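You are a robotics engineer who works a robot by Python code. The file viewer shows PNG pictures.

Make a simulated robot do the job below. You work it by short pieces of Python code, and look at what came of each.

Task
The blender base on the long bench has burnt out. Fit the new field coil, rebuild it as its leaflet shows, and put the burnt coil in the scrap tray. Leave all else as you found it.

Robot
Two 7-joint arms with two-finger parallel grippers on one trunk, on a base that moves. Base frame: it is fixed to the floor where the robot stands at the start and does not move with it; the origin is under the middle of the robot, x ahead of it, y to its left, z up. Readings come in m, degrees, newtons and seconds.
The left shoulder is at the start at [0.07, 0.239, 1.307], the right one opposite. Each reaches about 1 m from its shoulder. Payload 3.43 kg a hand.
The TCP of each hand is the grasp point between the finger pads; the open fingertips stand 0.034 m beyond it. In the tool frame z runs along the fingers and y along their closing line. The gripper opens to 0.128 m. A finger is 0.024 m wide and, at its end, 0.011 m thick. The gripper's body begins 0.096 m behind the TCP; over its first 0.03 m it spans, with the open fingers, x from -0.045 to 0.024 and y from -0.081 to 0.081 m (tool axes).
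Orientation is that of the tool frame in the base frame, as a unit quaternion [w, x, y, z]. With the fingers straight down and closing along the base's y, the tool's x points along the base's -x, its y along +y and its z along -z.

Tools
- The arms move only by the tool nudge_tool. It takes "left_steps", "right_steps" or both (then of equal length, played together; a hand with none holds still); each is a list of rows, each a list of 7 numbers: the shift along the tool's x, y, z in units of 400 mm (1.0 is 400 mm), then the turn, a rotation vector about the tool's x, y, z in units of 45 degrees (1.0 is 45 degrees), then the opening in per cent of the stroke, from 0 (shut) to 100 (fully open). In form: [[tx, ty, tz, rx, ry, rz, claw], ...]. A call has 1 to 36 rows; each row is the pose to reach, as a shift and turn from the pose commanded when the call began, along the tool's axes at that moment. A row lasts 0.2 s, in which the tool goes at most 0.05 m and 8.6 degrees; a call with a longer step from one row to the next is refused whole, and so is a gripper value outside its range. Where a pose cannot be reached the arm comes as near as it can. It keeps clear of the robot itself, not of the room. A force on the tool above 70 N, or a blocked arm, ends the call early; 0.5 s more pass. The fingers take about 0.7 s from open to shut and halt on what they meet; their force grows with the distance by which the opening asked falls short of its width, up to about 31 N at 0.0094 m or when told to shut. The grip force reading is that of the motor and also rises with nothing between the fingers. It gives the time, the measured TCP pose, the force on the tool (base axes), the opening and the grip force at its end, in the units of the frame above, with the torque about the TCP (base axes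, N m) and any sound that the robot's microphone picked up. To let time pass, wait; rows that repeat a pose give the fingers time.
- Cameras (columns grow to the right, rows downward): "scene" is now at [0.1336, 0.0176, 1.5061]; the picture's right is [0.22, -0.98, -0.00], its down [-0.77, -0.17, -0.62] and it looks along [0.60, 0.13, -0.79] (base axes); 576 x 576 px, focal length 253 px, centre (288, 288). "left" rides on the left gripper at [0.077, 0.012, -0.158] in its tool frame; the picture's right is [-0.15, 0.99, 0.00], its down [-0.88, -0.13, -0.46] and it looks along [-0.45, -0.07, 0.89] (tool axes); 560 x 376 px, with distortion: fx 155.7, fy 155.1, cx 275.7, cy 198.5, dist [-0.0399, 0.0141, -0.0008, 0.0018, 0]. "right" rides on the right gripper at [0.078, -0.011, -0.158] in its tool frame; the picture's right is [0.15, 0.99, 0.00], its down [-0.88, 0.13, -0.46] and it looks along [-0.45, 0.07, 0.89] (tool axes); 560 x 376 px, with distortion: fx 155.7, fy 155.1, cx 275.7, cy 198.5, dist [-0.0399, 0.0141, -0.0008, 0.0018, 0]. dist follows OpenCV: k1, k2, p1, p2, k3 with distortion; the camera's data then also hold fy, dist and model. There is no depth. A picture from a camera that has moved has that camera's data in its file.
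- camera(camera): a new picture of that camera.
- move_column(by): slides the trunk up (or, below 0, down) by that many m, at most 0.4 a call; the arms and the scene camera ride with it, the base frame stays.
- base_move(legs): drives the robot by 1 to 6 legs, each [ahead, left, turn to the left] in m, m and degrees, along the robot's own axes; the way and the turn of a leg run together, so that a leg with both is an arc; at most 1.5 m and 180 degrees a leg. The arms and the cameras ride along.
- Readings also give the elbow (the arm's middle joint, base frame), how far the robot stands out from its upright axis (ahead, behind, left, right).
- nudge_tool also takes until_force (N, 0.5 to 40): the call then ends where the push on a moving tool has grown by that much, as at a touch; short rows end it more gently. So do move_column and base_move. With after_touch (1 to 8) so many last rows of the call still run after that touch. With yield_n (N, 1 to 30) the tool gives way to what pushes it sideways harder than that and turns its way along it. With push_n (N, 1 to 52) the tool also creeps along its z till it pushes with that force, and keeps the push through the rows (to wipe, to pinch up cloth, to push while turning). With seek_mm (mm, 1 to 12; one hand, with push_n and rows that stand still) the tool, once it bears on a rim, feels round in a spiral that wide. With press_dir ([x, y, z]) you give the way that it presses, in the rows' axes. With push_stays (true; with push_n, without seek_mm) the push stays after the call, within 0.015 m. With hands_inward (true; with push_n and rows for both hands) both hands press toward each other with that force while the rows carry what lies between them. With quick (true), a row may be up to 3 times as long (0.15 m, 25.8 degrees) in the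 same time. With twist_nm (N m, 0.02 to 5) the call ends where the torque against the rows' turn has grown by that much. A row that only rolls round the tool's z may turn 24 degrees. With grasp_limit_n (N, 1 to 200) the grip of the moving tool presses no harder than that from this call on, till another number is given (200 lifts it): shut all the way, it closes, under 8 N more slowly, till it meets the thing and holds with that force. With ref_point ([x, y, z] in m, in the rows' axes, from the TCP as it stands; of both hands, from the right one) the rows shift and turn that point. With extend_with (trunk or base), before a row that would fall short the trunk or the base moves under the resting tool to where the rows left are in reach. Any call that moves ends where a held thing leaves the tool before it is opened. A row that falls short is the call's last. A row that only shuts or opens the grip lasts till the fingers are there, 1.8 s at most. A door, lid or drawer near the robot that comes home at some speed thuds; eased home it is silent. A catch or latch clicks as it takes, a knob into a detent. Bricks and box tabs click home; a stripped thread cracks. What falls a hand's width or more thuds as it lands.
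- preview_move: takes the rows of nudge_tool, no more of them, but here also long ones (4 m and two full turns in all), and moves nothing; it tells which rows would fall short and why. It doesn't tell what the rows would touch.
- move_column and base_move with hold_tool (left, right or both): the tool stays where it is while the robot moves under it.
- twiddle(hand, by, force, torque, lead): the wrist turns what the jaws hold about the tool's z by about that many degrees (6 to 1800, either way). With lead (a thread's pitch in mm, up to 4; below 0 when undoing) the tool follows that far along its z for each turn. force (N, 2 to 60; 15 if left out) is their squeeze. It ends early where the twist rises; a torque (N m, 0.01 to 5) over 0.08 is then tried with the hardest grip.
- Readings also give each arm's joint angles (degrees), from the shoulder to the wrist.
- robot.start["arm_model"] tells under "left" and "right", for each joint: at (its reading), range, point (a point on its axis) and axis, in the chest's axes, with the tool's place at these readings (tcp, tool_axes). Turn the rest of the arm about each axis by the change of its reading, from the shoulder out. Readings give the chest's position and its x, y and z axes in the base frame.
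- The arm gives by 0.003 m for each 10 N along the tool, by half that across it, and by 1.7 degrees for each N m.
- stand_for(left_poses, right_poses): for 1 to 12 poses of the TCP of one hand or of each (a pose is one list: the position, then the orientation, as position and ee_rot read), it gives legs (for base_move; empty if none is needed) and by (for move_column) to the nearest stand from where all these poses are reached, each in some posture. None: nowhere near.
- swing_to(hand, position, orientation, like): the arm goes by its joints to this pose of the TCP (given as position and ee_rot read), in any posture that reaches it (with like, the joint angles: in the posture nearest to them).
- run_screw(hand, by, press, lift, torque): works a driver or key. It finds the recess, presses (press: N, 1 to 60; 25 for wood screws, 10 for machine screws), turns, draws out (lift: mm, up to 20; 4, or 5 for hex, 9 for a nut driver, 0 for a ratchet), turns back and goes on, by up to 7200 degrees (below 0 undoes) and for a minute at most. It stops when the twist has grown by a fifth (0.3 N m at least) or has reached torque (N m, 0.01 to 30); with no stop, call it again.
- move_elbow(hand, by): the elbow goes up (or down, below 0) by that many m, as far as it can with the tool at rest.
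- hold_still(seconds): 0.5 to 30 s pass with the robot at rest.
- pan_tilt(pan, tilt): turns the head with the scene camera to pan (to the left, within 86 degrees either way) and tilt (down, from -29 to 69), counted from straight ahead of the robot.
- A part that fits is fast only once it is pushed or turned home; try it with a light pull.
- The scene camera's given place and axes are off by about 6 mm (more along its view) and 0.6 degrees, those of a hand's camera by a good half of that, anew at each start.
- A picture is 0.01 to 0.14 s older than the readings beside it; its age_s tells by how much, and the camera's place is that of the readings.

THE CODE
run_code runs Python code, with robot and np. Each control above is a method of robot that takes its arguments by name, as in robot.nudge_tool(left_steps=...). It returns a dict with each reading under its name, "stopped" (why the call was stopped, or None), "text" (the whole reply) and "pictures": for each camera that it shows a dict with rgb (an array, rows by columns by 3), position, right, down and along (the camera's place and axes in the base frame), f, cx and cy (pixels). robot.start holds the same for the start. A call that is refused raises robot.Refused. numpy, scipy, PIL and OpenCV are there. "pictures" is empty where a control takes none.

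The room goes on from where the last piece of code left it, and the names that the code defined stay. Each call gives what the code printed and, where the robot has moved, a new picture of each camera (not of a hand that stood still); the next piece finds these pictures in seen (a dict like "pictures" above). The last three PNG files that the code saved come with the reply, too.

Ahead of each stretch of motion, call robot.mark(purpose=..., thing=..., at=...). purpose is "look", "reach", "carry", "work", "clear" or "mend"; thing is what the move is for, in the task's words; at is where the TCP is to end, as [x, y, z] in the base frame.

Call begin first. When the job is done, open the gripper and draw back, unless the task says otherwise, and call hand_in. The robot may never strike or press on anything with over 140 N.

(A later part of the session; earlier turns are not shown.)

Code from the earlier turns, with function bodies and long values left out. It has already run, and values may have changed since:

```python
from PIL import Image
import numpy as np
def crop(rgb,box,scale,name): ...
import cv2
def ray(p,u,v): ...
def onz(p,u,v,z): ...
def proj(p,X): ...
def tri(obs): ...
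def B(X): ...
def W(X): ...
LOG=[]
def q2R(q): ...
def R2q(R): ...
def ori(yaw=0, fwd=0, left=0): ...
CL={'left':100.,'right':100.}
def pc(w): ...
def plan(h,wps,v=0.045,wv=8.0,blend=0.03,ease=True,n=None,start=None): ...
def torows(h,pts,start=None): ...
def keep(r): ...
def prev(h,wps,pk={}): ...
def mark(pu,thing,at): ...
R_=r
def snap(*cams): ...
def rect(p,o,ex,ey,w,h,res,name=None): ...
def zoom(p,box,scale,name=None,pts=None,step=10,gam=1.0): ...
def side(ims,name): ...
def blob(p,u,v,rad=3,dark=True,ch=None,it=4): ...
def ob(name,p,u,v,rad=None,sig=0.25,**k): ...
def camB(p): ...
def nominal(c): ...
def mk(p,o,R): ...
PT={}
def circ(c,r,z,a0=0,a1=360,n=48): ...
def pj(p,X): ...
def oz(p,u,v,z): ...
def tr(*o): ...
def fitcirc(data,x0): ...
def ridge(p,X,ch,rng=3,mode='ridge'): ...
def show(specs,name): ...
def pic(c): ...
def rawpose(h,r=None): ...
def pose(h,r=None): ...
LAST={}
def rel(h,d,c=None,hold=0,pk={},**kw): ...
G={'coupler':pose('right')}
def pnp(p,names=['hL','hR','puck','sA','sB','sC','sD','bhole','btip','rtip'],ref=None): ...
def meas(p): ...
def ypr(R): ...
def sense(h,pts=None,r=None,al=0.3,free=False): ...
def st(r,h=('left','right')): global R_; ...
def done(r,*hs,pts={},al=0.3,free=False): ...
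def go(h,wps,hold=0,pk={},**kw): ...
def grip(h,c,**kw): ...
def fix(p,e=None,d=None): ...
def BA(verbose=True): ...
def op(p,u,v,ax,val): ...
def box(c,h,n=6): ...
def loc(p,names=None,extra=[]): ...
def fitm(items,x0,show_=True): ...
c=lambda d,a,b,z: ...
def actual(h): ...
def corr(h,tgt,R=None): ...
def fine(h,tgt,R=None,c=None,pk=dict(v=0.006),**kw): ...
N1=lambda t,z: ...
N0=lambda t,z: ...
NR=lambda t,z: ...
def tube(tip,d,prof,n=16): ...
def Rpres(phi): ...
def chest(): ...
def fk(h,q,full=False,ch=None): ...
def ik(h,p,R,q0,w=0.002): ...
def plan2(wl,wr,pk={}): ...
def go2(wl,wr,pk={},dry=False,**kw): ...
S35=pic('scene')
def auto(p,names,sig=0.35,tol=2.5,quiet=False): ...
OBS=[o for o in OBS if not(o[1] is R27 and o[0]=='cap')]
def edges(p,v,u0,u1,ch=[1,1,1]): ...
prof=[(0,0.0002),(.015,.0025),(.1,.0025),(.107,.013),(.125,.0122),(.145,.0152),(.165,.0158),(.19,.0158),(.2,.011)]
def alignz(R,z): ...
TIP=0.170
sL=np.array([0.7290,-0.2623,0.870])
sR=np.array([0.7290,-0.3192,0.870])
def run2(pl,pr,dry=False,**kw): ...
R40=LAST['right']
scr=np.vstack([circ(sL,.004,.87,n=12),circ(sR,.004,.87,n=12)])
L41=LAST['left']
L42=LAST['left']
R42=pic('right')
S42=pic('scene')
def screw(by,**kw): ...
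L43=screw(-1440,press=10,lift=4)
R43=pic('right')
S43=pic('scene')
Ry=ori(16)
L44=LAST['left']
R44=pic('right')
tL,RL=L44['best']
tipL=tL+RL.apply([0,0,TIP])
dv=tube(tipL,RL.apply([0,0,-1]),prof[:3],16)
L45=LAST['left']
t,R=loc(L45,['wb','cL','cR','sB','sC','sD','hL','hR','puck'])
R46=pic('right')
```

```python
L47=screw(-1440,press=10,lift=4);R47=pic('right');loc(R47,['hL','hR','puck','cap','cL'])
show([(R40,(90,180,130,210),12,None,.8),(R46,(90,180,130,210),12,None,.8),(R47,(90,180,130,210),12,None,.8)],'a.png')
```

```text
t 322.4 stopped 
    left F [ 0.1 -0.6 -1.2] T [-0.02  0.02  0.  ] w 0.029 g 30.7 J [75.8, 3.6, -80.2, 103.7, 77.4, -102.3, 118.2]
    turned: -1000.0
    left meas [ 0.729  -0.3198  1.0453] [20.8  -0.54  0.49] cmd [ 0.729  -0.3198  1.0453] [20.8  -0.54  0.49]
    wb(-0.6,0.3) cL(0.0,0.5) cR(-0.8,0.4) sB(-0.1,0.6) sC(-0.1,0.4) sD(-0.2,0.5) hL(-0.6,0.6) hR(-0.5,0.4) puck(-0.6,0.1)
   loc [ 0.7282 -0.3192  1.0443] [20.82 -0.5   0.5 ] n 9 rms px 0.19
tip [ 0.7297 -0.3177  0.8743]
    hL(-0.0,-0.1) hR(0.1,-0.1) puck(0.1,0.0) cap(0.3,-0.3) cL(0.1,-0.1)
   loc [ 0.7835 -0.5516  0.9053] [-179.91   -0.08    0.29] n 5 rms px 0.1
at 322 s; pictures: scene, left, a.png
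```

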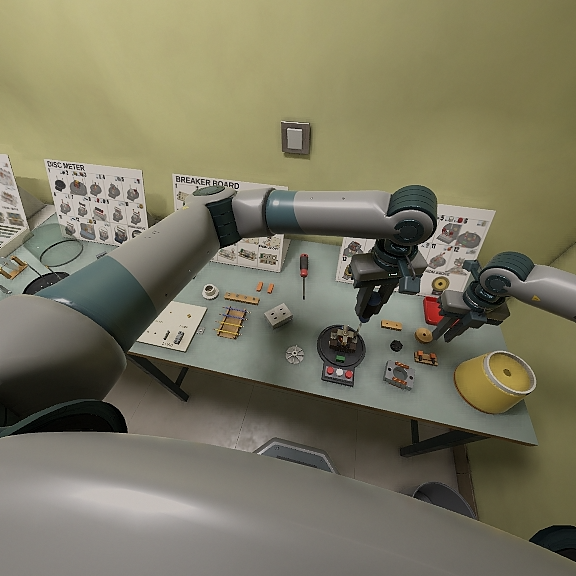

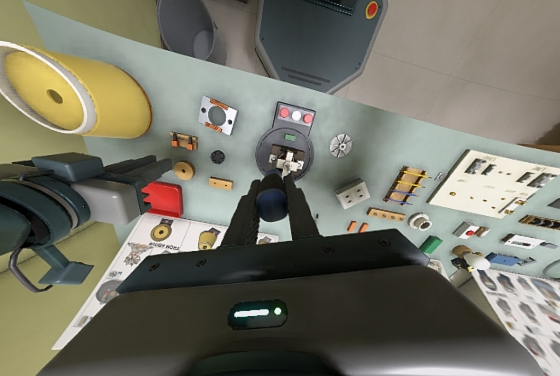

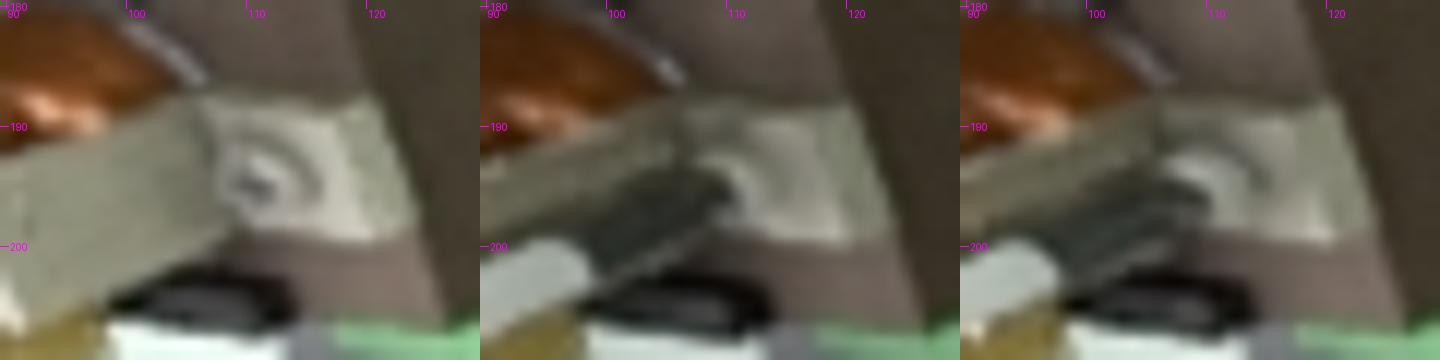

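```python
print(R_['head pan, tilt'],R_['robot x, y, heading'])
p0,R0=pose('left')
LPARK=np.array([0.73,0.0,1.05])
wl=[([*sR[:2],1.076],ori(18)),([0.706,-0.291,1.08],ori(16)),([0.71,-0.22,1.085],ori(12)),(LPARK,ori(0))]
pl=plan('left',wl,v=0.035,blend=0.008)
gR=np.array([sR[0],sR[1]-0.0075,0.9012])
wr=[([0.76,-0.45,0.96],ori(-140),pc(.02)),([*gR[:2],0.965],ori(-90),pc(.018)),([*gR[:2],0.93],ori(-90),pc(.018))]
pr=[(*pose('right'),CL['right'])]*4+plan('right',wr,v=0.03,blend=0.015)
pl+= [pl[-1]]*(len(pr)-len(pl))
for a,b in zip(pl,pr): print(a[0].round(3),b[0].round(3),'cam',(b[0]+b[1].apply([.078,0,-.158])).round(3))
run2(pl,pr,dry=True)
```

```text
[12.4, 51.7] [0.3303, -0.0144, 39.8]
[ 0.729 -0.319  1.061] [ 0.785 -0.551  0.905] cam [ 0.862 -0.551  1.063]
[ 0.719 -0.306  1.078] [ 0.785 -0.551  0.905] cam [ 0.862 -0.551  1.063]
[ 0.707 -0.28   1.081] [ 0.785 -0.551  0.905] cam [ 0.862 -0.551  1.063]
[ 0.708 -0.248  1.083] [ 0.785 -0.551  0.905] cam [ 0.862 -0.551  1.063]
[ 0.71  -0.217  1.084] [ 0.782 -0.541  0.91 ] cam [ 0.86  -0.536  1.068]
[ 0.713 -0.186  1.08 ] [ 0.778 -0.523  0.92 ] cam [ 0.854 -0.508  1.078]
[ 0.716 -0.155  1.075] [ 0.773 -0.504  0.93 ] cam [ 0.847 -0.48   1.088]
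[ 0.719 -0.124  1.07 ] [ 0.769 -0.486  0.94 ] cam [ 0.839 -0.452  1.098]
[ 0.722 -0.093  1.065] [ 0.764 -0.467  0.951] cam [ 0.83  -0.425  1.109]
[ 0.724 -0.062  1.06 ] [ 0.76  -0.449  0.959] cam [ 0.819 -0.398  1.117]
[ 0.727 -0.031  1.055] [ 0.755 -0.431  0.961] cam [ 0.807 -0.373  1.119]
[ 0.729 -0.009  1.051] [ 0.751 -0.413  0.962] cam [ 0.795 -0.348  1.12 ]
[0.73 0.   1.05] [ 0.746 -0.394  0.962] cam [ 0.782 -0.325  1.12 ]
[0.73 0.   1.05] [ 0.741 -0.376  0.963] cam [ 0.768 -0.303  1.121]
[0.73 0.   1.05] [ 0.737 -0.358  0.964] cam [ 0.754 -0.282  1.122]
[0.73 0.   1.05] [ 0.732 -0.34   0.964] cam [ 0.74  -0.262  1.122]
[0.73 0.   1.05] [ 0.729 -0.327  0.957] cam [ 0.729 -0.249  1.115]
[0.73 0.   1.05] [ 0.729 -0.327  0.938] cam [ 0.729 -0.249  1.096]
[0.73 0.   1.05] [ 0.729 -0.327  0.93 ] cam [ 0.729 -0.249  1.088]
19 every row is in reach
at 322 s; pictures: scene
```

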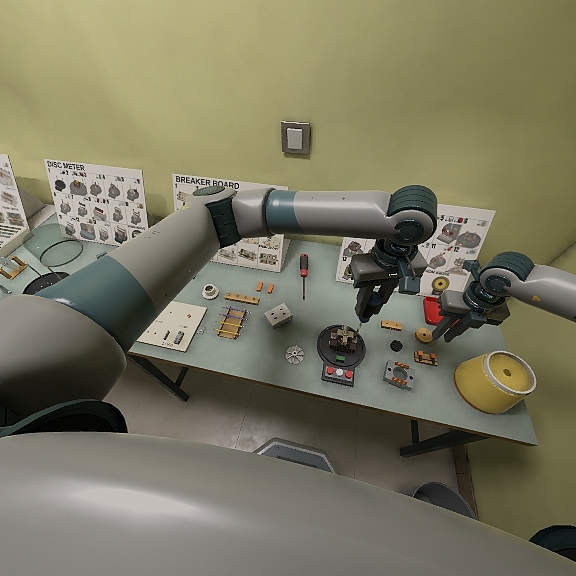

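```python
S47=pic('scene')
for p in (S43,S47): print(p['position'],p['right'],p['down'],p['along'],p['f'],p['cx'],p['cy'])
g0=cv2.cvtColor(S43['rgb'],cv2.COLOR_RGB2GRAY);g1=cv2.cvtColor(S47['rgb'],cv2.COLOR_RGB2GRAY)
P=np.float32([[296,133],[499,207],[426,332],[281,306],[209,288],[175,172],[540,442],[340,370],[517,372],[555,535],[100,495],[290,450],[60,250],[470,297]]).reshape(-1,1,2)
Q,s,e=cv2.calcOpticalFlowPyrLK(g0,g1,P,None,winSize=(21,21),maxLevel=2)
for a,b in zip(P[:,0],Q[:,0]): print(a,(b-a).round(1))
print(R_['chest position'],R_['chest axes'])
side([Image.fromarray(S43['rgb']),Image.fromarray(S47['rgb'])],'a.png')
```

```text
[0.424  0.0827 1.5081] [ 0.7892 -0.6141 -0.0024] [-0.4843 -0.6199 -0.6174] [ 0.3777  0.4884 -0.7867] 252.7 288.0 288.0
[0.4243 0.0825 1.5198] [ 0.7892 -0.6141 -0.0026] [-0.4844 -0.6198 -0.6174] [ 0.3776  0.4885 -0.7866] 252.7 288.0 288.0
[296. 133.] [-0.1  4.5]
[499. 207.] [-2.7  3.4]
[426. 332.] [-1.8  1.7]
[281. 306.] [-0.   1.9]
[209. 288.] [0.8 2. ]
[175. 172.] [32.6 11.6]
[540. 442.] [-4.1  0.6]
[340. 370.] [-0.8  1.5]
[517. 372.] [-3.2  1.7]
[555. 535.] [-0.  0.]
[100. 495.] [-1.8 -0.4]
[290. 450.] [3.1 1.1]
[ 60. 250.] [2.4 2.2]
[470. 297.] [-3.2  3.1]
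[0.3371, -0.0116, 1.3191] [[0.7697, 0.6384, -0.0042], [-0.6384, 0.7697, 0.0017], [0.0043, 0.0013, 1.0]]
at 322 s; pictures: a.png
```

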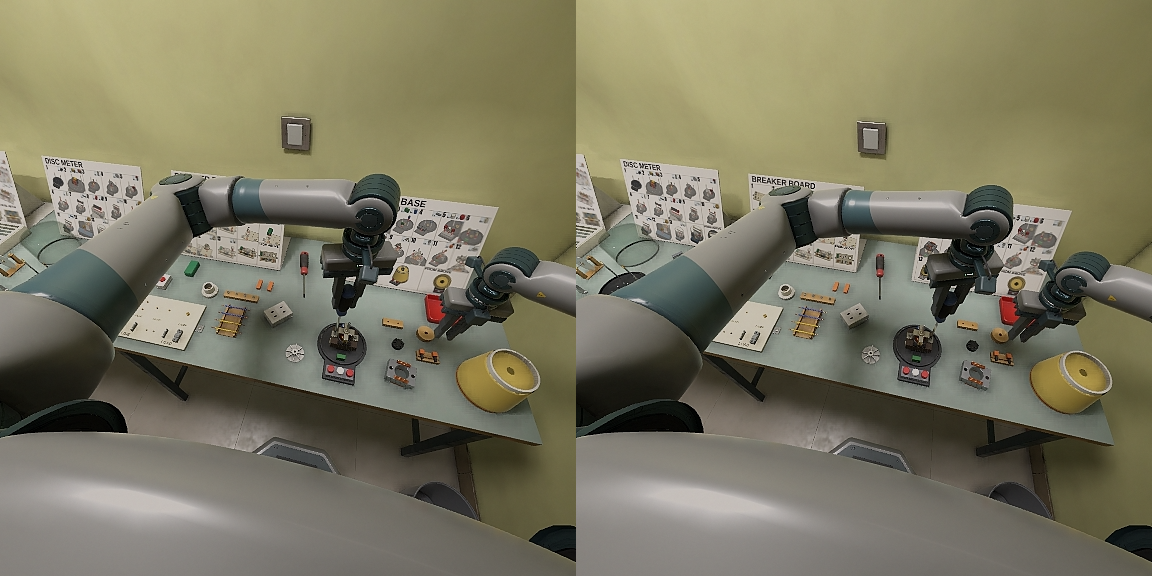

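```python
mark('reach','right bracket screw',gR)
run2(pl,pr)
R48=LAST['right'];L48=LAST['left'];loc(R48,['hL','hR','puck','cap','cL','cR','wb']);loc(L48,['wb','cap','cL','cR','sA','sB','sC','sD','hL','hR'])
scr2=np.vstack([circ(sL,.004,.872,n=12),circ(sR,.004,.872,n=12)])
show([(R48,(240,120,315,200),10,[scr2],.8),(L48,(110,140,170,190),12,[scr2],1)],'a.png')
```

```text
t 327.4 stopped 
    left F [-0.8  0.1 -1.2] T [ 0.03 -0.01 -0.01] w 0.029 g 31.3 J [79.5, 48.9, -82.3, 126.1, 84.1, -93.8, 76.2]
    right F [-0.4 -0.8  0.1] T [-0.02  0.01 -0.03] w 0.0185 g 0.0 J [74.0, 32.4, -95.9, 118.6, -109.1, 84.2, -1.8]
    left meas [0.7319 0.0022 1.05  ] [-0.18  0.11 -0.01] cmd [0.7306 0.0007 1.05  ] [-0.06  0.03 -0.  ]
    right meas [ 0.7278 -0.3304  0.9297] [-90.18   0.02  -0.12] cmd [ 0.7286 -0.3278  0.9299] [-90.05   0.01  -0.04]
    hL(-0.2,0.0) hR(-0.1,-0.1) puckX cap(-0.2,0.0) cLX cRX wb(-0.1,0.5)
   loc [ 0.7279 -0.3302  0.93  ] [-90.2    0.01  -0.13] n 4 rms px 0.12
    wb(0.4,0.0) cap(0.2,0.2) cL(0.3,0.0) cR(0.4,0.3) sA(0.2,-0.0) sB(0.2,0.1) sCX sD(0.3,-0.1) hL(0.3,0.1) hR(0.3,0.0)
   loc [0.7318 0.0018 1.0501] [-0.21  0.12 -0.03] n 9 rms px 0.08
at 327 s; pictures: scene, right, left, a.png
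```

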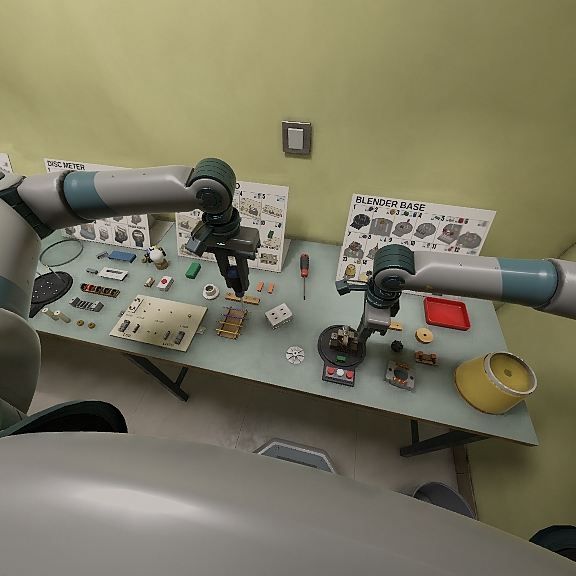

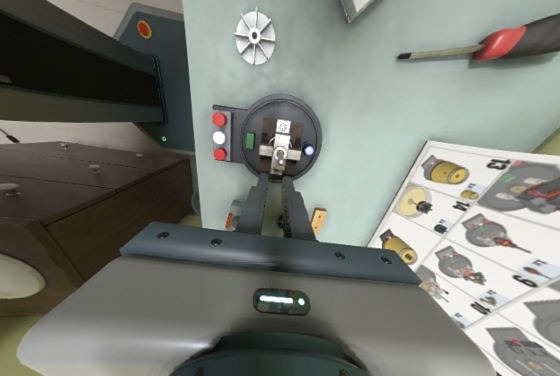

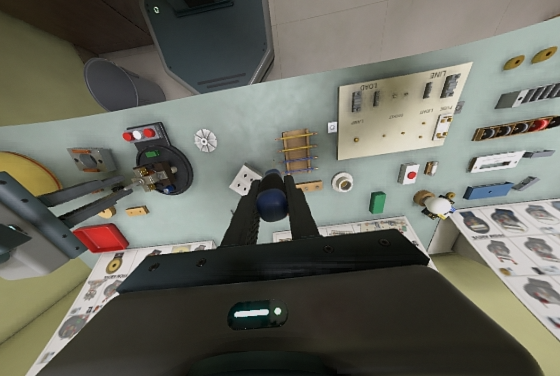

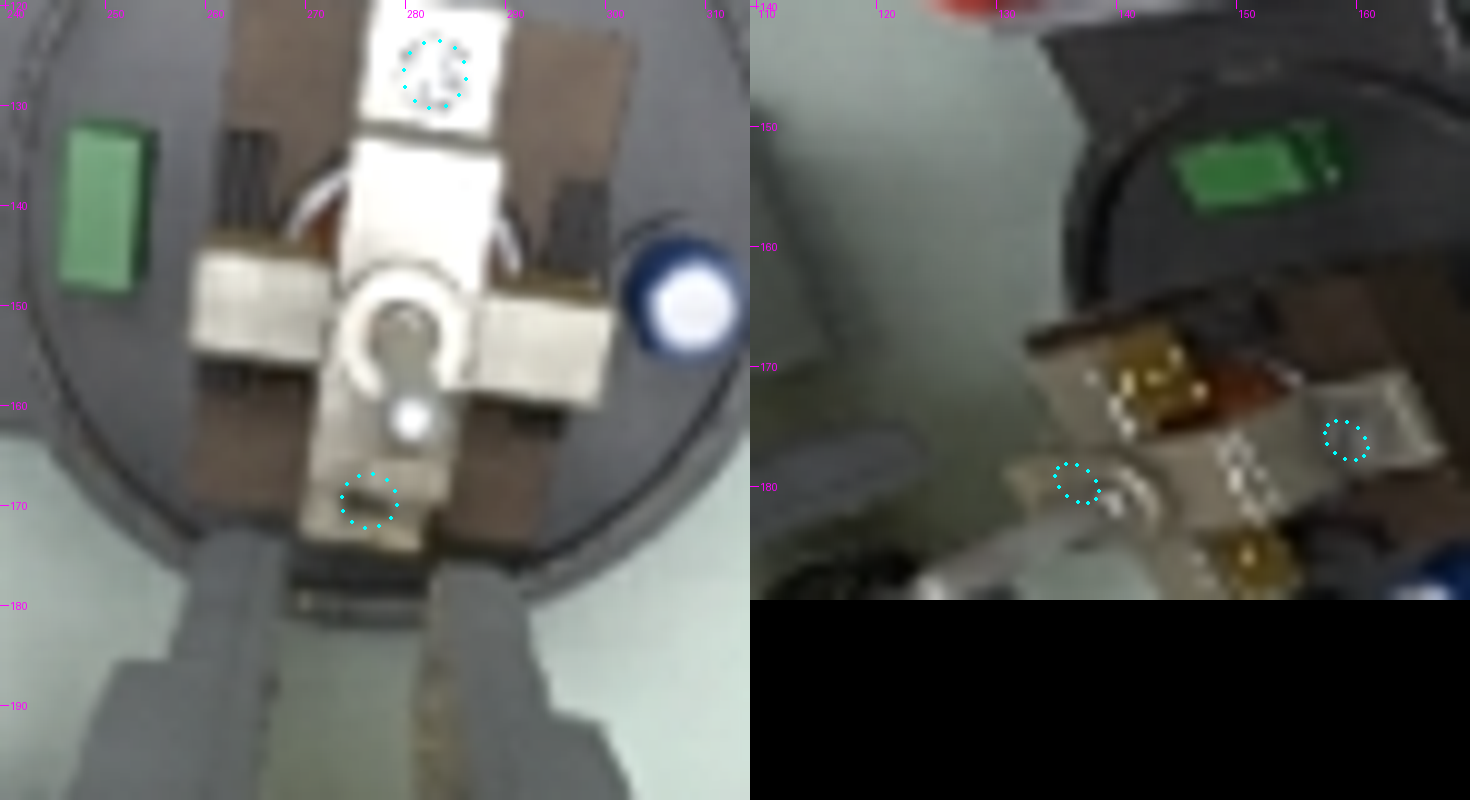

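```python
def auto(p,names,sig=0.35,tol=2.0,quiet=False):
    out=[]
    for n in names:
        if any(o[0]==n and o[1] is p for o in OBS): continue
        u,v=pj(p,PT[n])[0]
        q=fix(p);dist=(W(PT[n])-q['position'])@q['along']
        if dist<0.03 or not(10<u<p['rgb'].shape[1]-10 and 10<v<p['rgb'].shape[0]-10): continue
        if p['cam']!='scene' and (v>220+ (u-150)*(0.11 if p['cam']=='right' else -0.11)+(0 if p['cam']=='right' else 30)) and 100<u<440: continue
        dark=True;ch=None;s_=sig if n[0] in 'hs' else 0.6
        if n=='wb': size,dark,ch,s_=.0075,False,[0,0.5,0.5],0.6
        elif n in('rbL','rbR'): continue
        elif n=='cap': size,dark,ch,s_=.0055,False,[1,0,0],0.4
        elif n=='fanhub': size,s_=.0027,0.45
        else: size={'h':.0025,'s':.003,'p':.004,'c':.004,'b':.0035,'r':.0035}[n[0]]
        rad=max(2.5,1.5+(1.4 if dark else 1.15)*size*q['f']/dist)
        try: a,b=blob(p,u,v,rad,dark=dark,ch=ch,it=6)
        except Exception: continue
        if np.hypot(a-u,b-v)<tol: OBS.append((n,p,a,b,s_));out.append(f'{n}({a-u:.1f},{b-v:.1f})')
        else: out.append(n+'X')
    if not quiet: print('   ',' '.join(out))
L90=['cap','wb','fanhub','hL','hR']
loc(R48,['fanhub'])
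fine('right',gR+[0,0,0.006],ori(-90),pc(.016),pk=dict(v=0.005),until_force=4)
R49=LAST['right'];loc(R49,L90)
fine('right',gR,ori(-90),pc(.016),pk=dict(v=0.002,ease=False),until_force=3)
R50=LAST['right'];loc(R50,L90);L50=pic('left');L50['best']=L48['best']
show([(R50,(250,150,300,200),14,[scr2],.8),(L50,(110,150,170,200),12,[scr2],.8)],'a.png')
```

```text
fanhub(0.1,0.2)
   loc [ 0.7279 -0.3301  0.9301] [-90.2    0.02  -0.12] n 5 rms px 0.11
t 329.4 stopped 
    right F [-0.6  0.   0.8] T [-0.04 -0.05  0.02] w 0.0157 g 0.0 J [72.6, 31.5, -97.5, 116.7, -111.2, 82.0, -2.5]
    right meas [ 0.7289 -0.325   0.9071] [-89.77  -0.06   0.2 ] cmd [ 0.7295 -0.3246  0.907 ] [-89.83  -0.02   0.12]
    cap(-0.5,-0.1) wb(-0.6,0.5) fanhub(-0.5,0.6) hL(-0.5,-0.1) hRX
   loc [ 0.7295 -0.3247  0.9076] [-89.78  -0.07   0.21] n 4 rms px 0.17
t 330.9 stopped 
    right F [ 0.7 -0.9  0.8] T [ 0.02 -0.01 -0.01] w 0.0157 g 0.1 J [72.1, 31.3, -97.9, 116.2, -111.9, 82.0, -2.1]
    right meas [ 0.7283 -0.3259  0.9008] [-90.29  -0.17  -0.25] cmd [ 0.7288 -0.3264  0.9007] [-90.13  -0.02  -0.14]
    cap(-0.6,-0.2) wb(-0.5,-0.2) fanhub(-0.0,0.4) hL(-0.5,0.0) hRX
   loc [ 0.7288 -0.3258  0.9013] [-90.25  -0.17  -0.23] n 4 rms px 0.19
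at 331 s; pictures: scene, right, a.png
```

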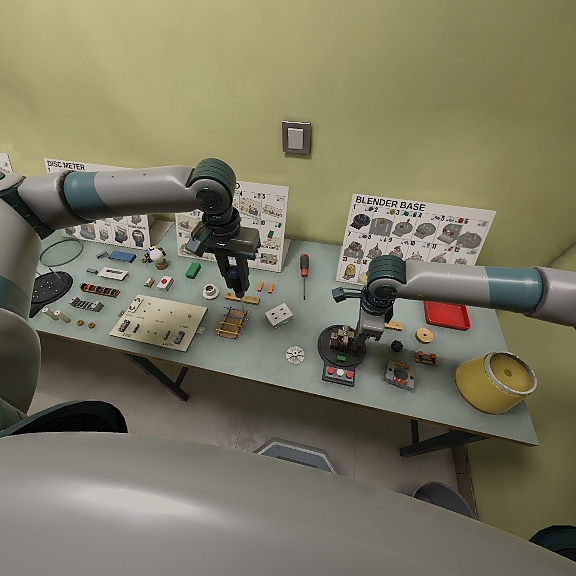

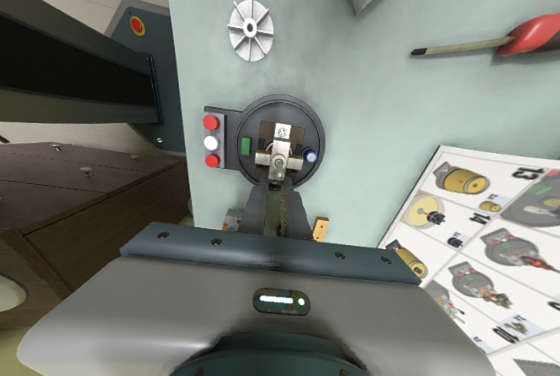

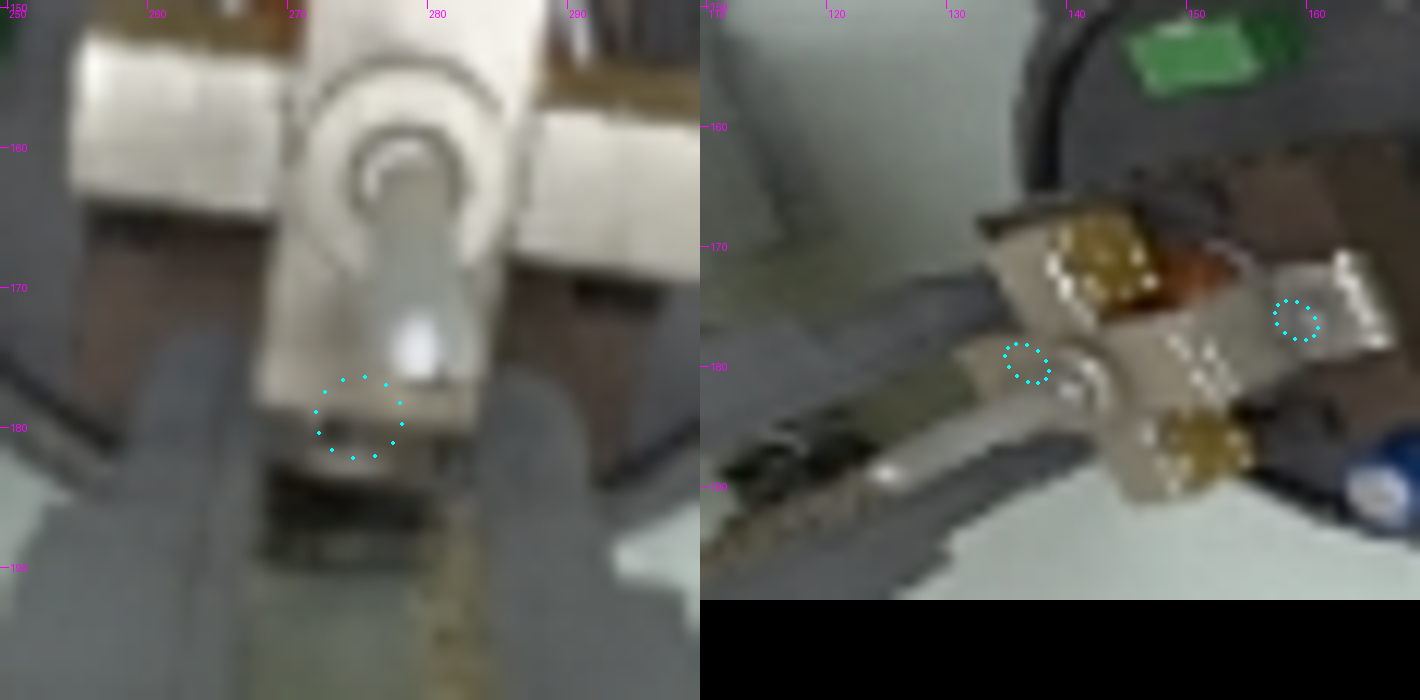

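```python
grip('right',0)
R51=LAST['right'];G['screwR']=loc(R51,L90)
mark('work','right bracket screw',gR+[0,0,0.015])
rel('right',[0,0,0.005],pk=dict(v=0.001,ease=False),hold=1,until_force=6)
R52=LAST['right'];loc(R52,L90)
show([(R51,(255,160,295,200),14,[scr2],.7),(R52,(255,160,295,200),14,[scr2],.7)],'a.png')
```

```text
t 331.4 stopped 
    right F [-1.3 -0.3 -0.3] T [0.03 0.01 0.  ] w 0.0081 g 31.0 J [72.2, 31.3, -97.9, 116.1, -111.7, 82.0, -2.2]
    right meas [ 0.7283 -0.3263  0.9009] [-90.29  -0.04  -0.25] cmd [ 0.7287 -0.3264  0.9007] [-90.14  -0.02  -0.15]
    cap(-0.7,-0.2) wb(-0.7,0.2) fanhub(-0.6,0.1) hL(-0.5,-0.1) hR(-0.5,-0.1)
   loc [ 0.7291 -0.3262  0.9012] [-90.28  -0.06  -0.25] n 5 rms px 0.12
t 333.0 stopped 
    right F [-2.7  0.2  0. ] T [ 0.02  0.1  -0.01] w 0.0081 g 30.9 J [72.4, 31.3, -97.6, 116.2, -111.2, 82.3, -2.3]
    right meas [ 0.7291 -0.3263  0.9047] [-90.29   0.06  -0.33] cmd [ 0.7288 -0.3264  0.9054] [-90.19   0.    -0.2 ]
    cap(-0.1,0.0) wb(-0.5,0.5) fanhub(-0.2,0.3) hL(0.0,0.3) hR(-0.2,0.3)
   loc [ 0.7293 -0.326   0.9044] [-90.3    0.06  -0.31] n 5 rms px 0.15
at 333 s; pictures: scene, right, a.png
```

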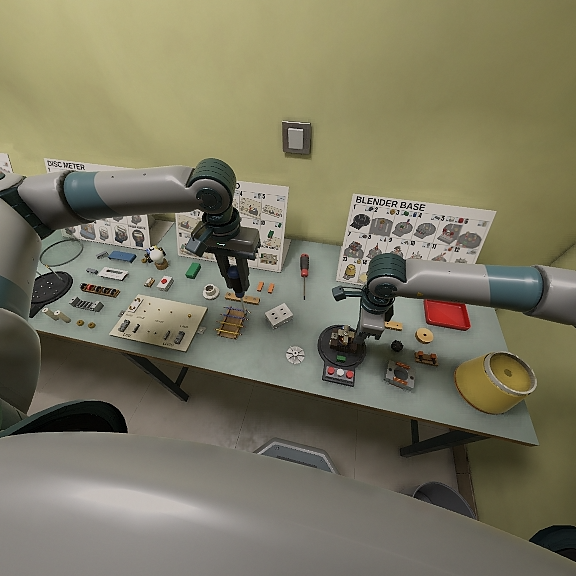

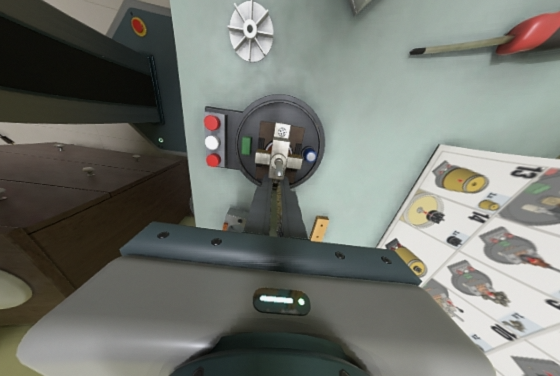

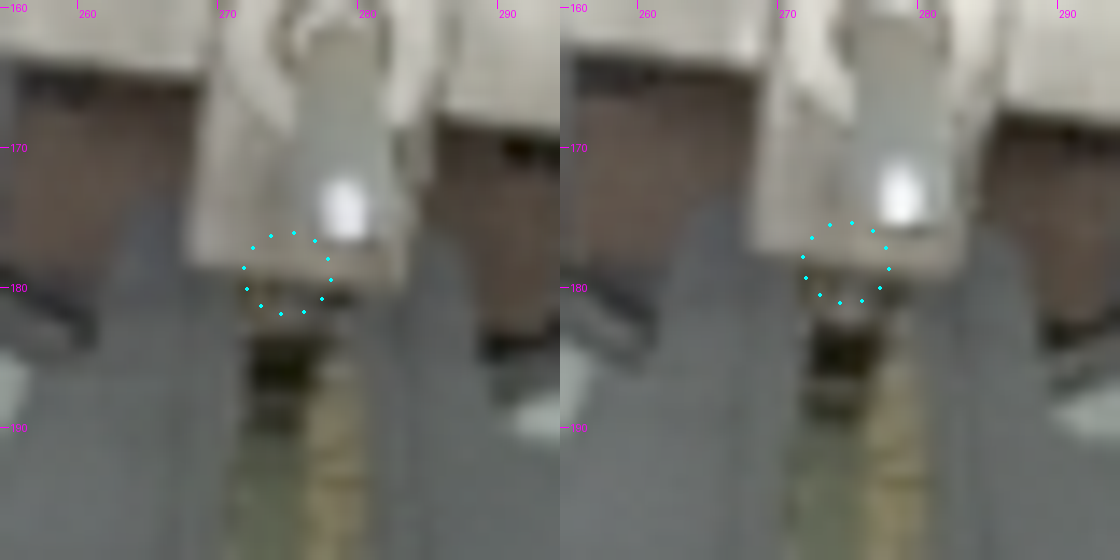

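```python
p0,R0=pose('right')
hRp=PT['hR'];hLp=PT['hL']
off=sR[1]-G['screwR'][0][1];print(off)
tg=np.array([hRp[0],hRp[1]-off,0.864])
mark('carry','right bracket screw',tg+[0,0,-0.017])
rel('right',[-0.0005,0,0.014],pk=dict(v=0.003),until_force=6)
p0,R0=pose('right')
go('right',[(p0+[0.005,-0.03,0.008],None),(tg+[0,0,0.04],ori(-90)),(tg,ori(-90))],pk=dict(v=0.03,blend=0.015))
R53=LAST['right'];loc(R53,['cap','hL','wb','cL','cR']);L53=pic('left')
t,R=R53['best'];hd=t+R.apply([off,0,0.0292])
show([(R53,(255,135,300,200),14,[circ(hRp,.0025,.813,n=12),circ(hLp,.0025,.813,n=12),circ(hd,.004,hd[2],n=12),circ(hd,.002,hd[2]-.013,n=8)],.7),(R53,(255,135,300,200),14,None,.7)],'a.png')
```

```text
0.007002416592238603
t 334.7 stopped 
    right F [-0.2  0.4 -0.8] T [ 0.05 -0.04  0.02] w 0.0081 g 31.3 J [73.5, 31.6, -96.9, 117.5, -110.1, 83.3, -1.6]
    right meas [ 0.7284 -0.3252  0.9187] [-90.38  -0.11  -0.32] cmd [ 0.7284 -0.326   0.9192] [-90.25  -0.03  -0.24]
t 337.6 stopped 
    right F [ 0.6 -0.4  0.6] T [-0.03 -0.   -0.01] w 0.0081 g 30.9 J [71.5, 41.6, -96.9, 96.7, -106.9, 72.8, -31.7]
    right meas [ 0.8369 -0.4643  0.8643] [-89.65  -0.11  -0.03] cmd [ 0.8368 -0.4632  0.8641] [-89.9   -0.03  -0.01]
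    hL(-0.2,-0.3) cL(-0.9,0.2) cR(-1.2,0.0)
   loc [ 0.8373 -0.4646  0.8636] [-89.67  -0.13  -0.04] n 3 rms px 0.25
at 338 s; pictures: scene, right, a.png
```

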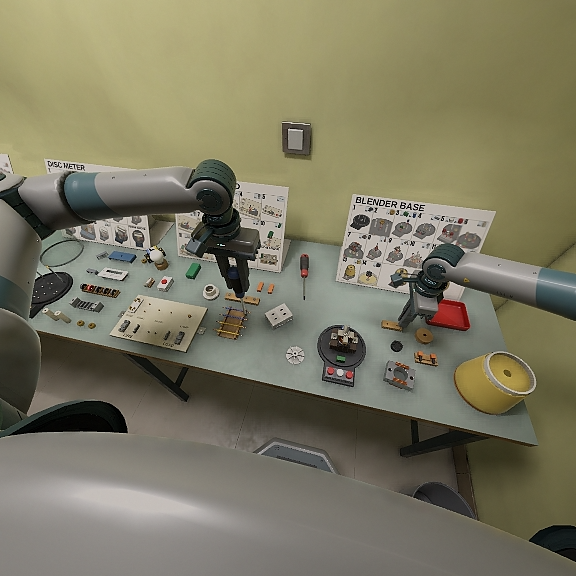

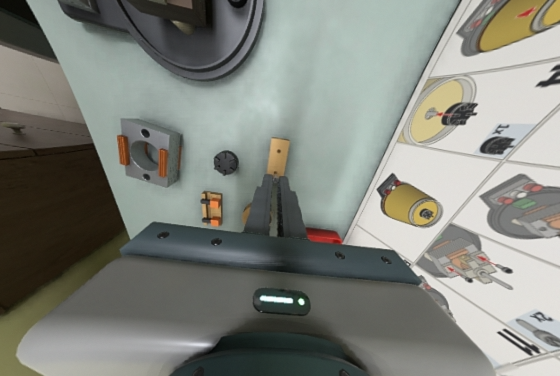

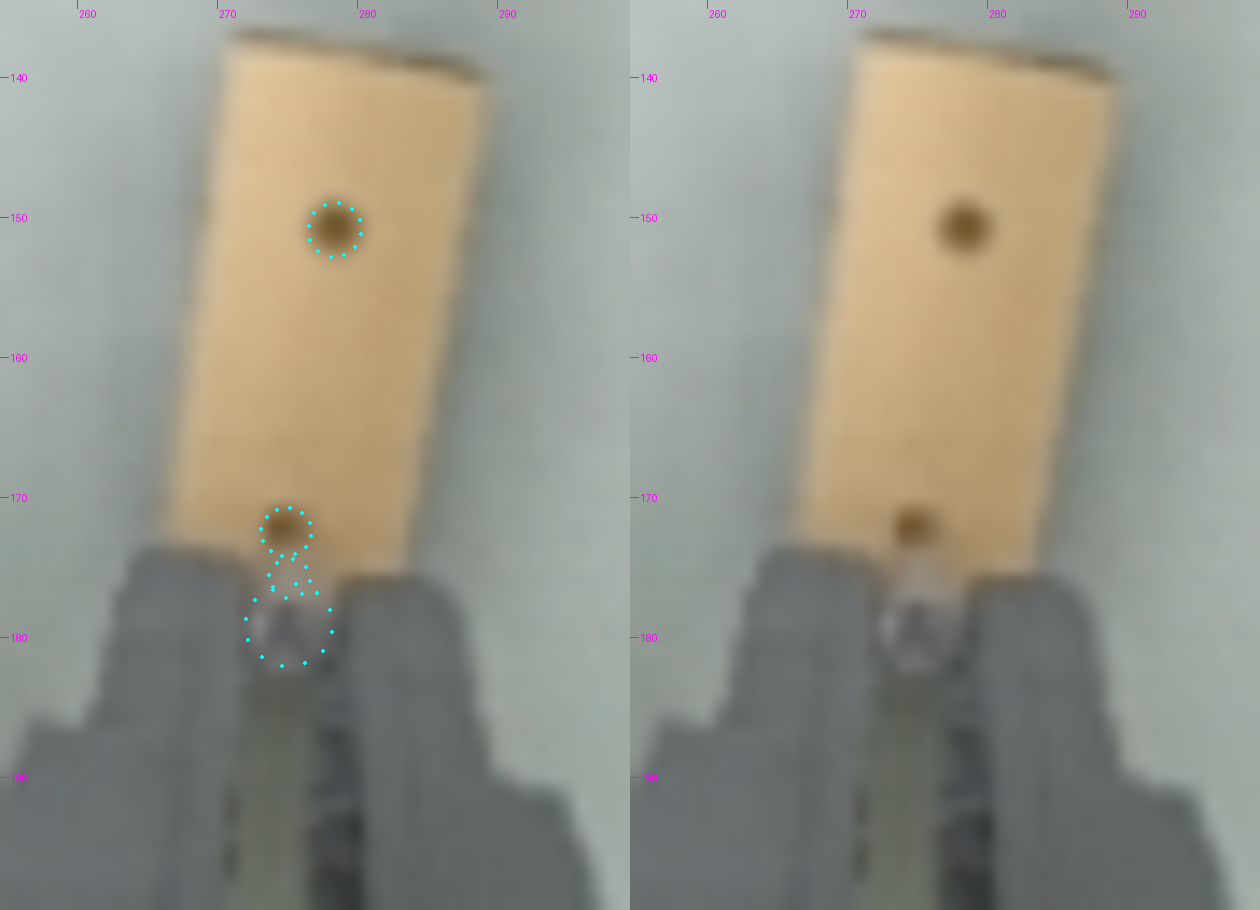

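```python
tg=np.array([hRp[0]+0.0001,hRp[1]-0.0068,0.858])
fine('right',tg,ori(-90),pk=dict(v=0.003))
R54=LAST['right'];t,R=loc(R54,['hL','cL','cR']);hd=t+R.apply([0.0068,0,0.0292]);print(hd-hRp)
show([(R54,(260,145,295,190),14,[circ(hRp,.0025,.813,n=12),circ(hLp,.0025,.813,n=12)],.7),(R54,(260,145,295,190),14,None,.7)],'a.png')
```

```text
t 338.8 stopped 
    right F [-0.1 -0.4 -0.8] T [ 0.01  0.02 -0.01] w 0.0081 g 31.1 J [71.0, 41.0, -96.9, 96.3, -107.3, 72.6, -30.8]
    right meas [ 0.8375 -0.46    0.859 ] [-90.24  -0.04   0.  ] cmd [ 0.8366 -0.4608  0.8586] [-90.23   0.06   0.02]
    hL(0.6,-0.3) cL(0.2,-0.1) cR(-0.4,-0.3)
   loc [ 0.8371 -0.4604  0.8587] [-90.23  -0.05   0.  ] n 3 rms px 0.22
[0.0004 0.0021 0.0165]
at 339 s; pictures: scene, right, a.png
```

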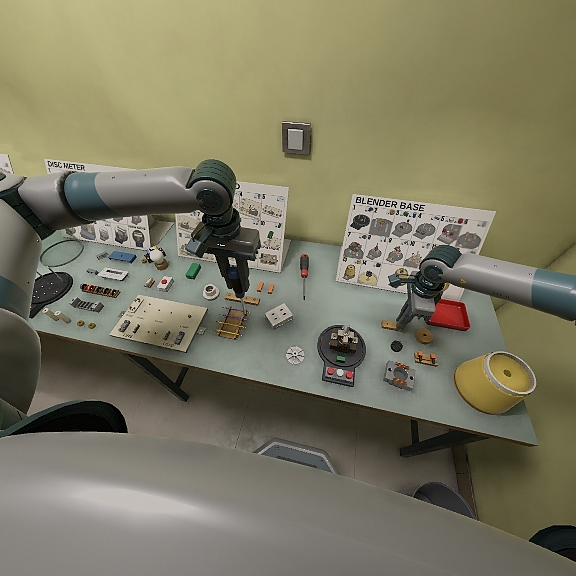

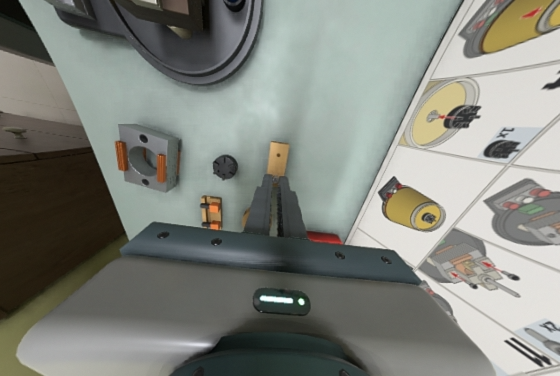

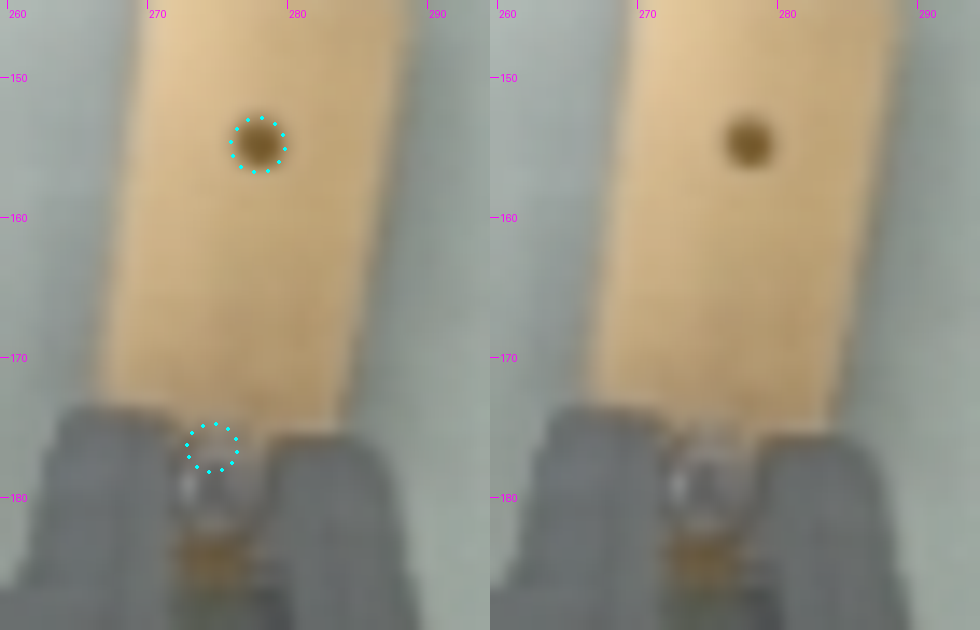

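```python
rel('right',[-0.0002,-0.0012,-0.001],pk=dict(n=2,ease=False))
R55=LAST['right'];t,R=loc(R55,['hL','cL','cR']);hd=t+R.apply([0.0068,0,0.0292]);print(hd-hRp)
```

```text
t 339.4 stopped 
    right F [ 0.1  0.6 -0.2] T [ 0.01  0.01 -0.04] w 0.0081 g 31.4 J [70.9, 41.0, -96.9, 96.2, -107.4, 72.5, -30.9]
    right meas [ 0.8373 -0.4602  0.8575] [-90.22  -0.04  -0.  ] cmd [ 0.8367 -0.4615  0.8576] [-90.23   0.03   0.01]
    hL(0.3,-0.2) cL(0.6,0.2) cR(0.1,-0.2)
   loc [ 0.837  -0.4603  0.8577] [-90.23  -0.04  -0.  ] n 3 rms px 0.19
[0.0003 0.0022 0.0155]
at 339 s; pictures: scene
```

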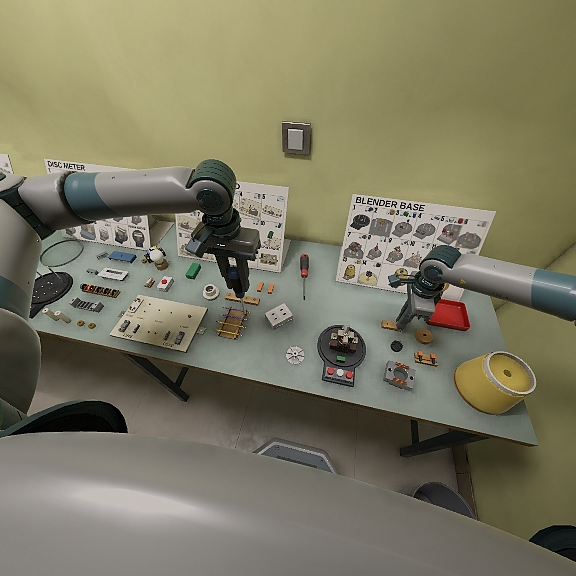

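```python
rel('right',[-0.0002,-0.0019,-0.0005],pk=dict(n=2,ease=False),hold=1)
R56=LAST['right'];t,R=loc(R56,['hL','cL','cR']);hd=t+R.apply([0.0068,0,0.0292]);print(hd-hRp)
```

```text
t 340.2 stopped 
    right F [ 0.5 -0.5 -0.5] T [ 0.01  0.   -0.03] w 0.0081 g 31.1 J [70.8, 41.3, -96.9, 96.3, -107.4, 72.4, -31.1]
    right meas [ 0.8365 -0.4639  0.8567] [-90.26  -0.05  -0.05] cmd [ 0.8365 -0.4635  0.857 ] [-90.24   0.    -0.01]
    hL(0.0,0.7) cL(0.5,1.1) cR(-0.1,0.5)
   loc [ 0.8364 -0.4631  0.8567] [-90.27  -0.05  -0.04] n 3 rms px 0.23
[-0.0003 -0.0006  0.0145]
at 340 s; pictures: scene
```

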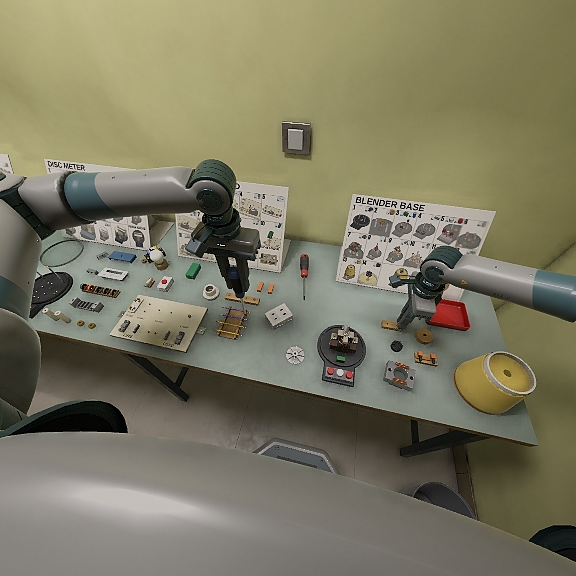

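```python
rel('right',[0.0002,0.0005,-0.014],pk=dict(v=0.0012,ease=False),until_force=2.5)
R57=LAST['right'];t,R=loc(R57,['hL','cL','cR']);hd=t+R.apply([0.0068,0,0.0292]);print(hd-hRp)
show([(R57,(260,145,295,190),14,[circ(hRp,.0025,.813,n=12),circ(hLp,.0025,.813,n=12)],.7),(R57,(260,145,295,190),14,None,.7)],'a.png')
```

```text
t 341.2 stopped stopped in row 3 (right hand): the force on the tool changed by as much as was asked; the 
    right F [ 0.3  0.3 -1.2] T [0.02 0.01 0.02] w 0.0081 g 31.1 J [70.7, 41.3, -96.9, 96.2, -107.4, 72.3, -31.2]
    right meas [ 0.8366 -0.4639  0.8562] [-90.26  -0.04  -0.03] cmd [ 0.8365 -0.4636  0.8562] [-90.24  -0.01  -0.01]
    hL(0.1,0.6) cL(0.3,1.1) cR(-0.4,0.6)
   loc [ 0.8365 -0.4632  0.8559] [-90.27  -0.05  -0.02] n 3 rms px 0.25
[-0.0002 -0.0007  0.0137]
at 341 s; pictures: scene, a.png
```

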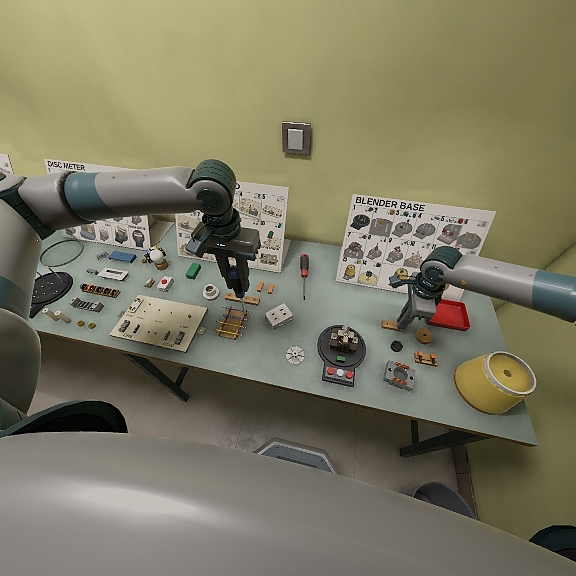

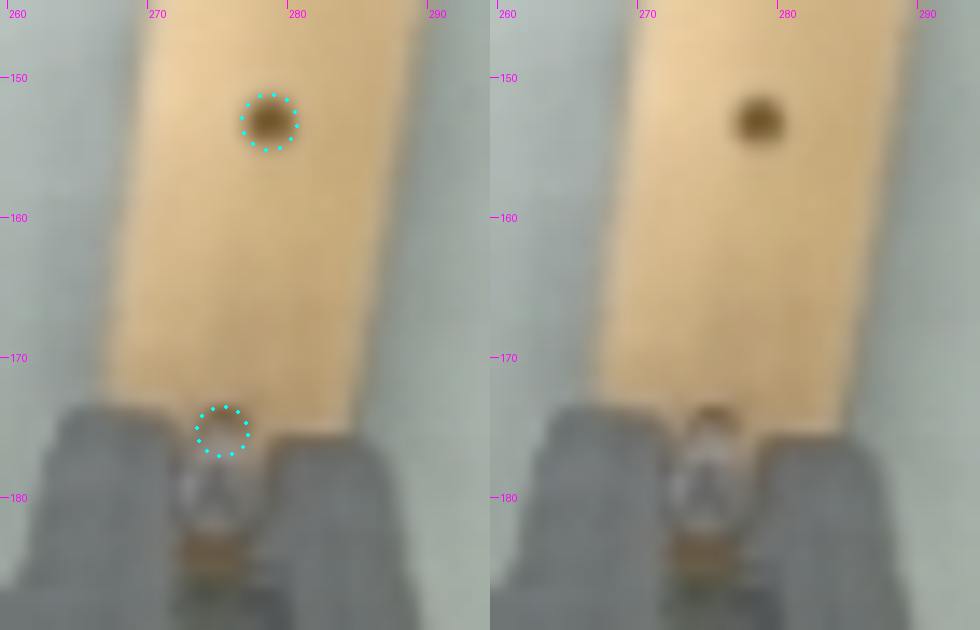

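```python
rel('right',[0.0002,0.0012,0.0003],pk=dict(n=2,ease=False))
R58=LAST['right'];t,R=loc(R58,['hL','cL','cR']);hd=t+R.apply([0.0068,0,0.0292]);print(hd-hRp)
if abs(hd[1]-hRp[1]-0.0002)<0.0006:
    rel('right',[0,0,-0.013],pk=dict(v=0.0012,ease=False),until_force=3)
    R58=LAST['right'];t,R=loc(R58,['hL','cL','cR']);hd=t+R.apply([0.0068,0,0.0292]);print(hd-hRp)
show([(R58,(260,145,295,190),14,[circ(hRp,.0025,.813,n=12),circ(hLp,.0025,.813,n=12)],.7),(R58,(260,145,295,190),14,None,.7)],'a.png')
```

```text
t 342.1 stopped 
    right F [-0.1  0.1  0.1] T [ 0.04 -0.    0.03] w 0.0081 g 31.2 J [70.8, 41.1, -96.9, 96.1, -107.4, 72.4, -31.0]
    right meas [ 0.8375 -0.4618  0.8567] [-90.28  -0.06  -0.07] cmd [ 0.837  -0.4622  0.8566] [-90.25  -0.02  -0.03]
    hL(0.5,-0.1) cL(0.3,0.2) cR(-0.2,-0.1)
   loc [ 0.8371 -0.4619  0.8565] [-90.27  -0.07  -0.07] n 3 rms px 0.2
[0.0004 0.0006 0.0143]
t 343.4 stopped stopped in row 4 (right hand): the force on the tool changed by as much as was asked; the 
    right F [-0.1  0.8  0.2] T [ 0.03  0.02 -0.01] w 0.0081 g 30.9 J [70.7, 41.1, -96.8, 96.2, -107.4, 72.5, -31.0]
    right meas [ 0.8371 -0.4614  0.8571] [-90.27  -0.04  -0.07] cmd [ 0.837  -0.462   0.8567] [-90.26  -0.03  -0.04]
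    hL(0.6,0.3) cL(0.1,0.5) cR(-0.4,0.2)
   loc [ 0.8366 -0.4613  0.8564] [-90.26  -0.05  -0.06] n 3 rms px 0.23
[-0.      0.0012  0.0143]
at 343 s; pictures: scene, a.png
```

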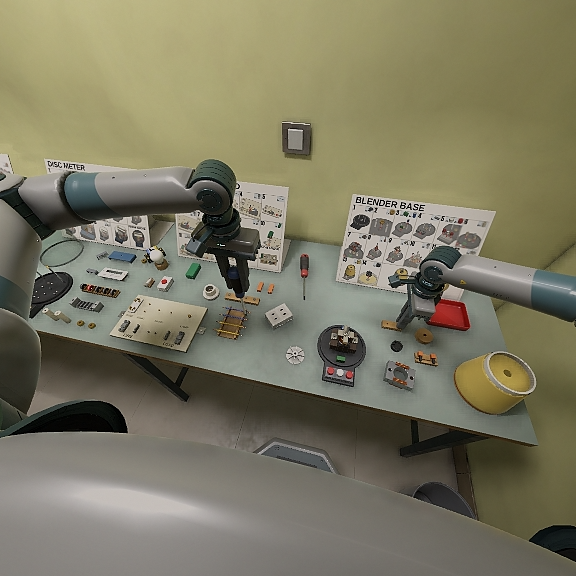

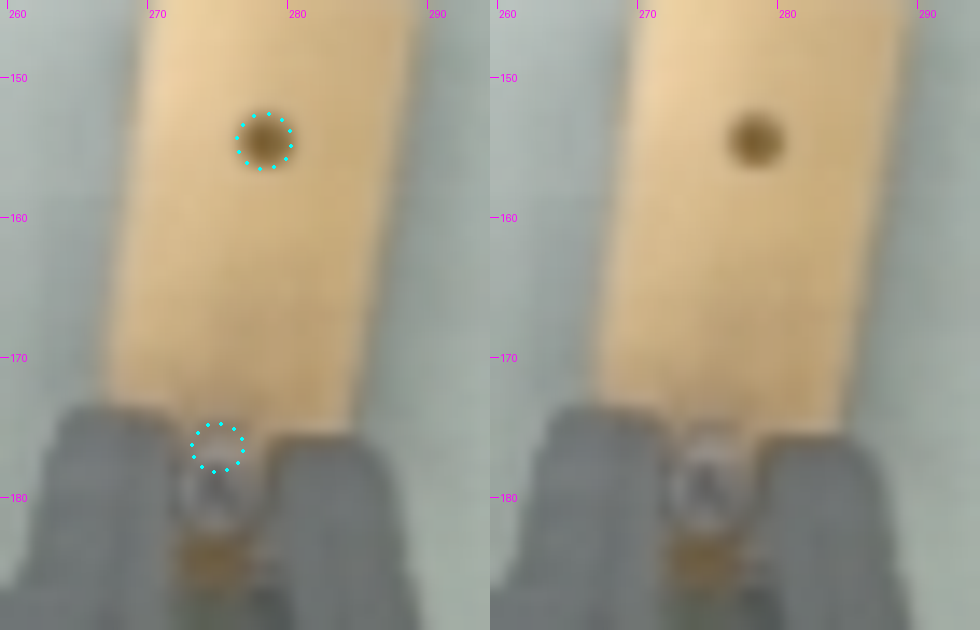

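```python
rel('right',[0,-0.0018,0],pk=dict(n=10,ease=False),hold=8,push_n=2.5)
R59=LAST['right'];t,R=loc(R59,['hL','cL','cR']);hd=t+R.apply([0.0068,0,0.0292]);print(hd-hRp)
show([(R59,(260,145,295,190),14,[circ(hRp,.0025,.813,n=12),circ(hLp,.0025,.813,n=12)],.7),(R59,(260,145,295,190),14,None,.7)],'a.png')
```

```text
t 347.2 stopped 
    right F [0.6 0.3 5.3] T [ 0.05 -0.   -0.05] w 0.0081 g 31.2 J [70.0, 41.0, -96.9, 95.4, -107.7, 71.7, -31.5]
    right meas [ 0.837  -0.4629  0.85  ] [-90.16  -0.03   0.12] cmd [ 0.837  -0.4629  0.85  ] [-90.16  -0.03   0.12]
    hL(0.7,0.2) cL(0.3,0.6) cR(-0.3,0.4)
   loc [ 0.8364 -0.4628  0.8494] [-90.17  -0.04   0.13] n 3 rms px 0.26
[-0.0003 -0.0002  0.0073]
at 347 s; pictures: scene, right, a.png
```

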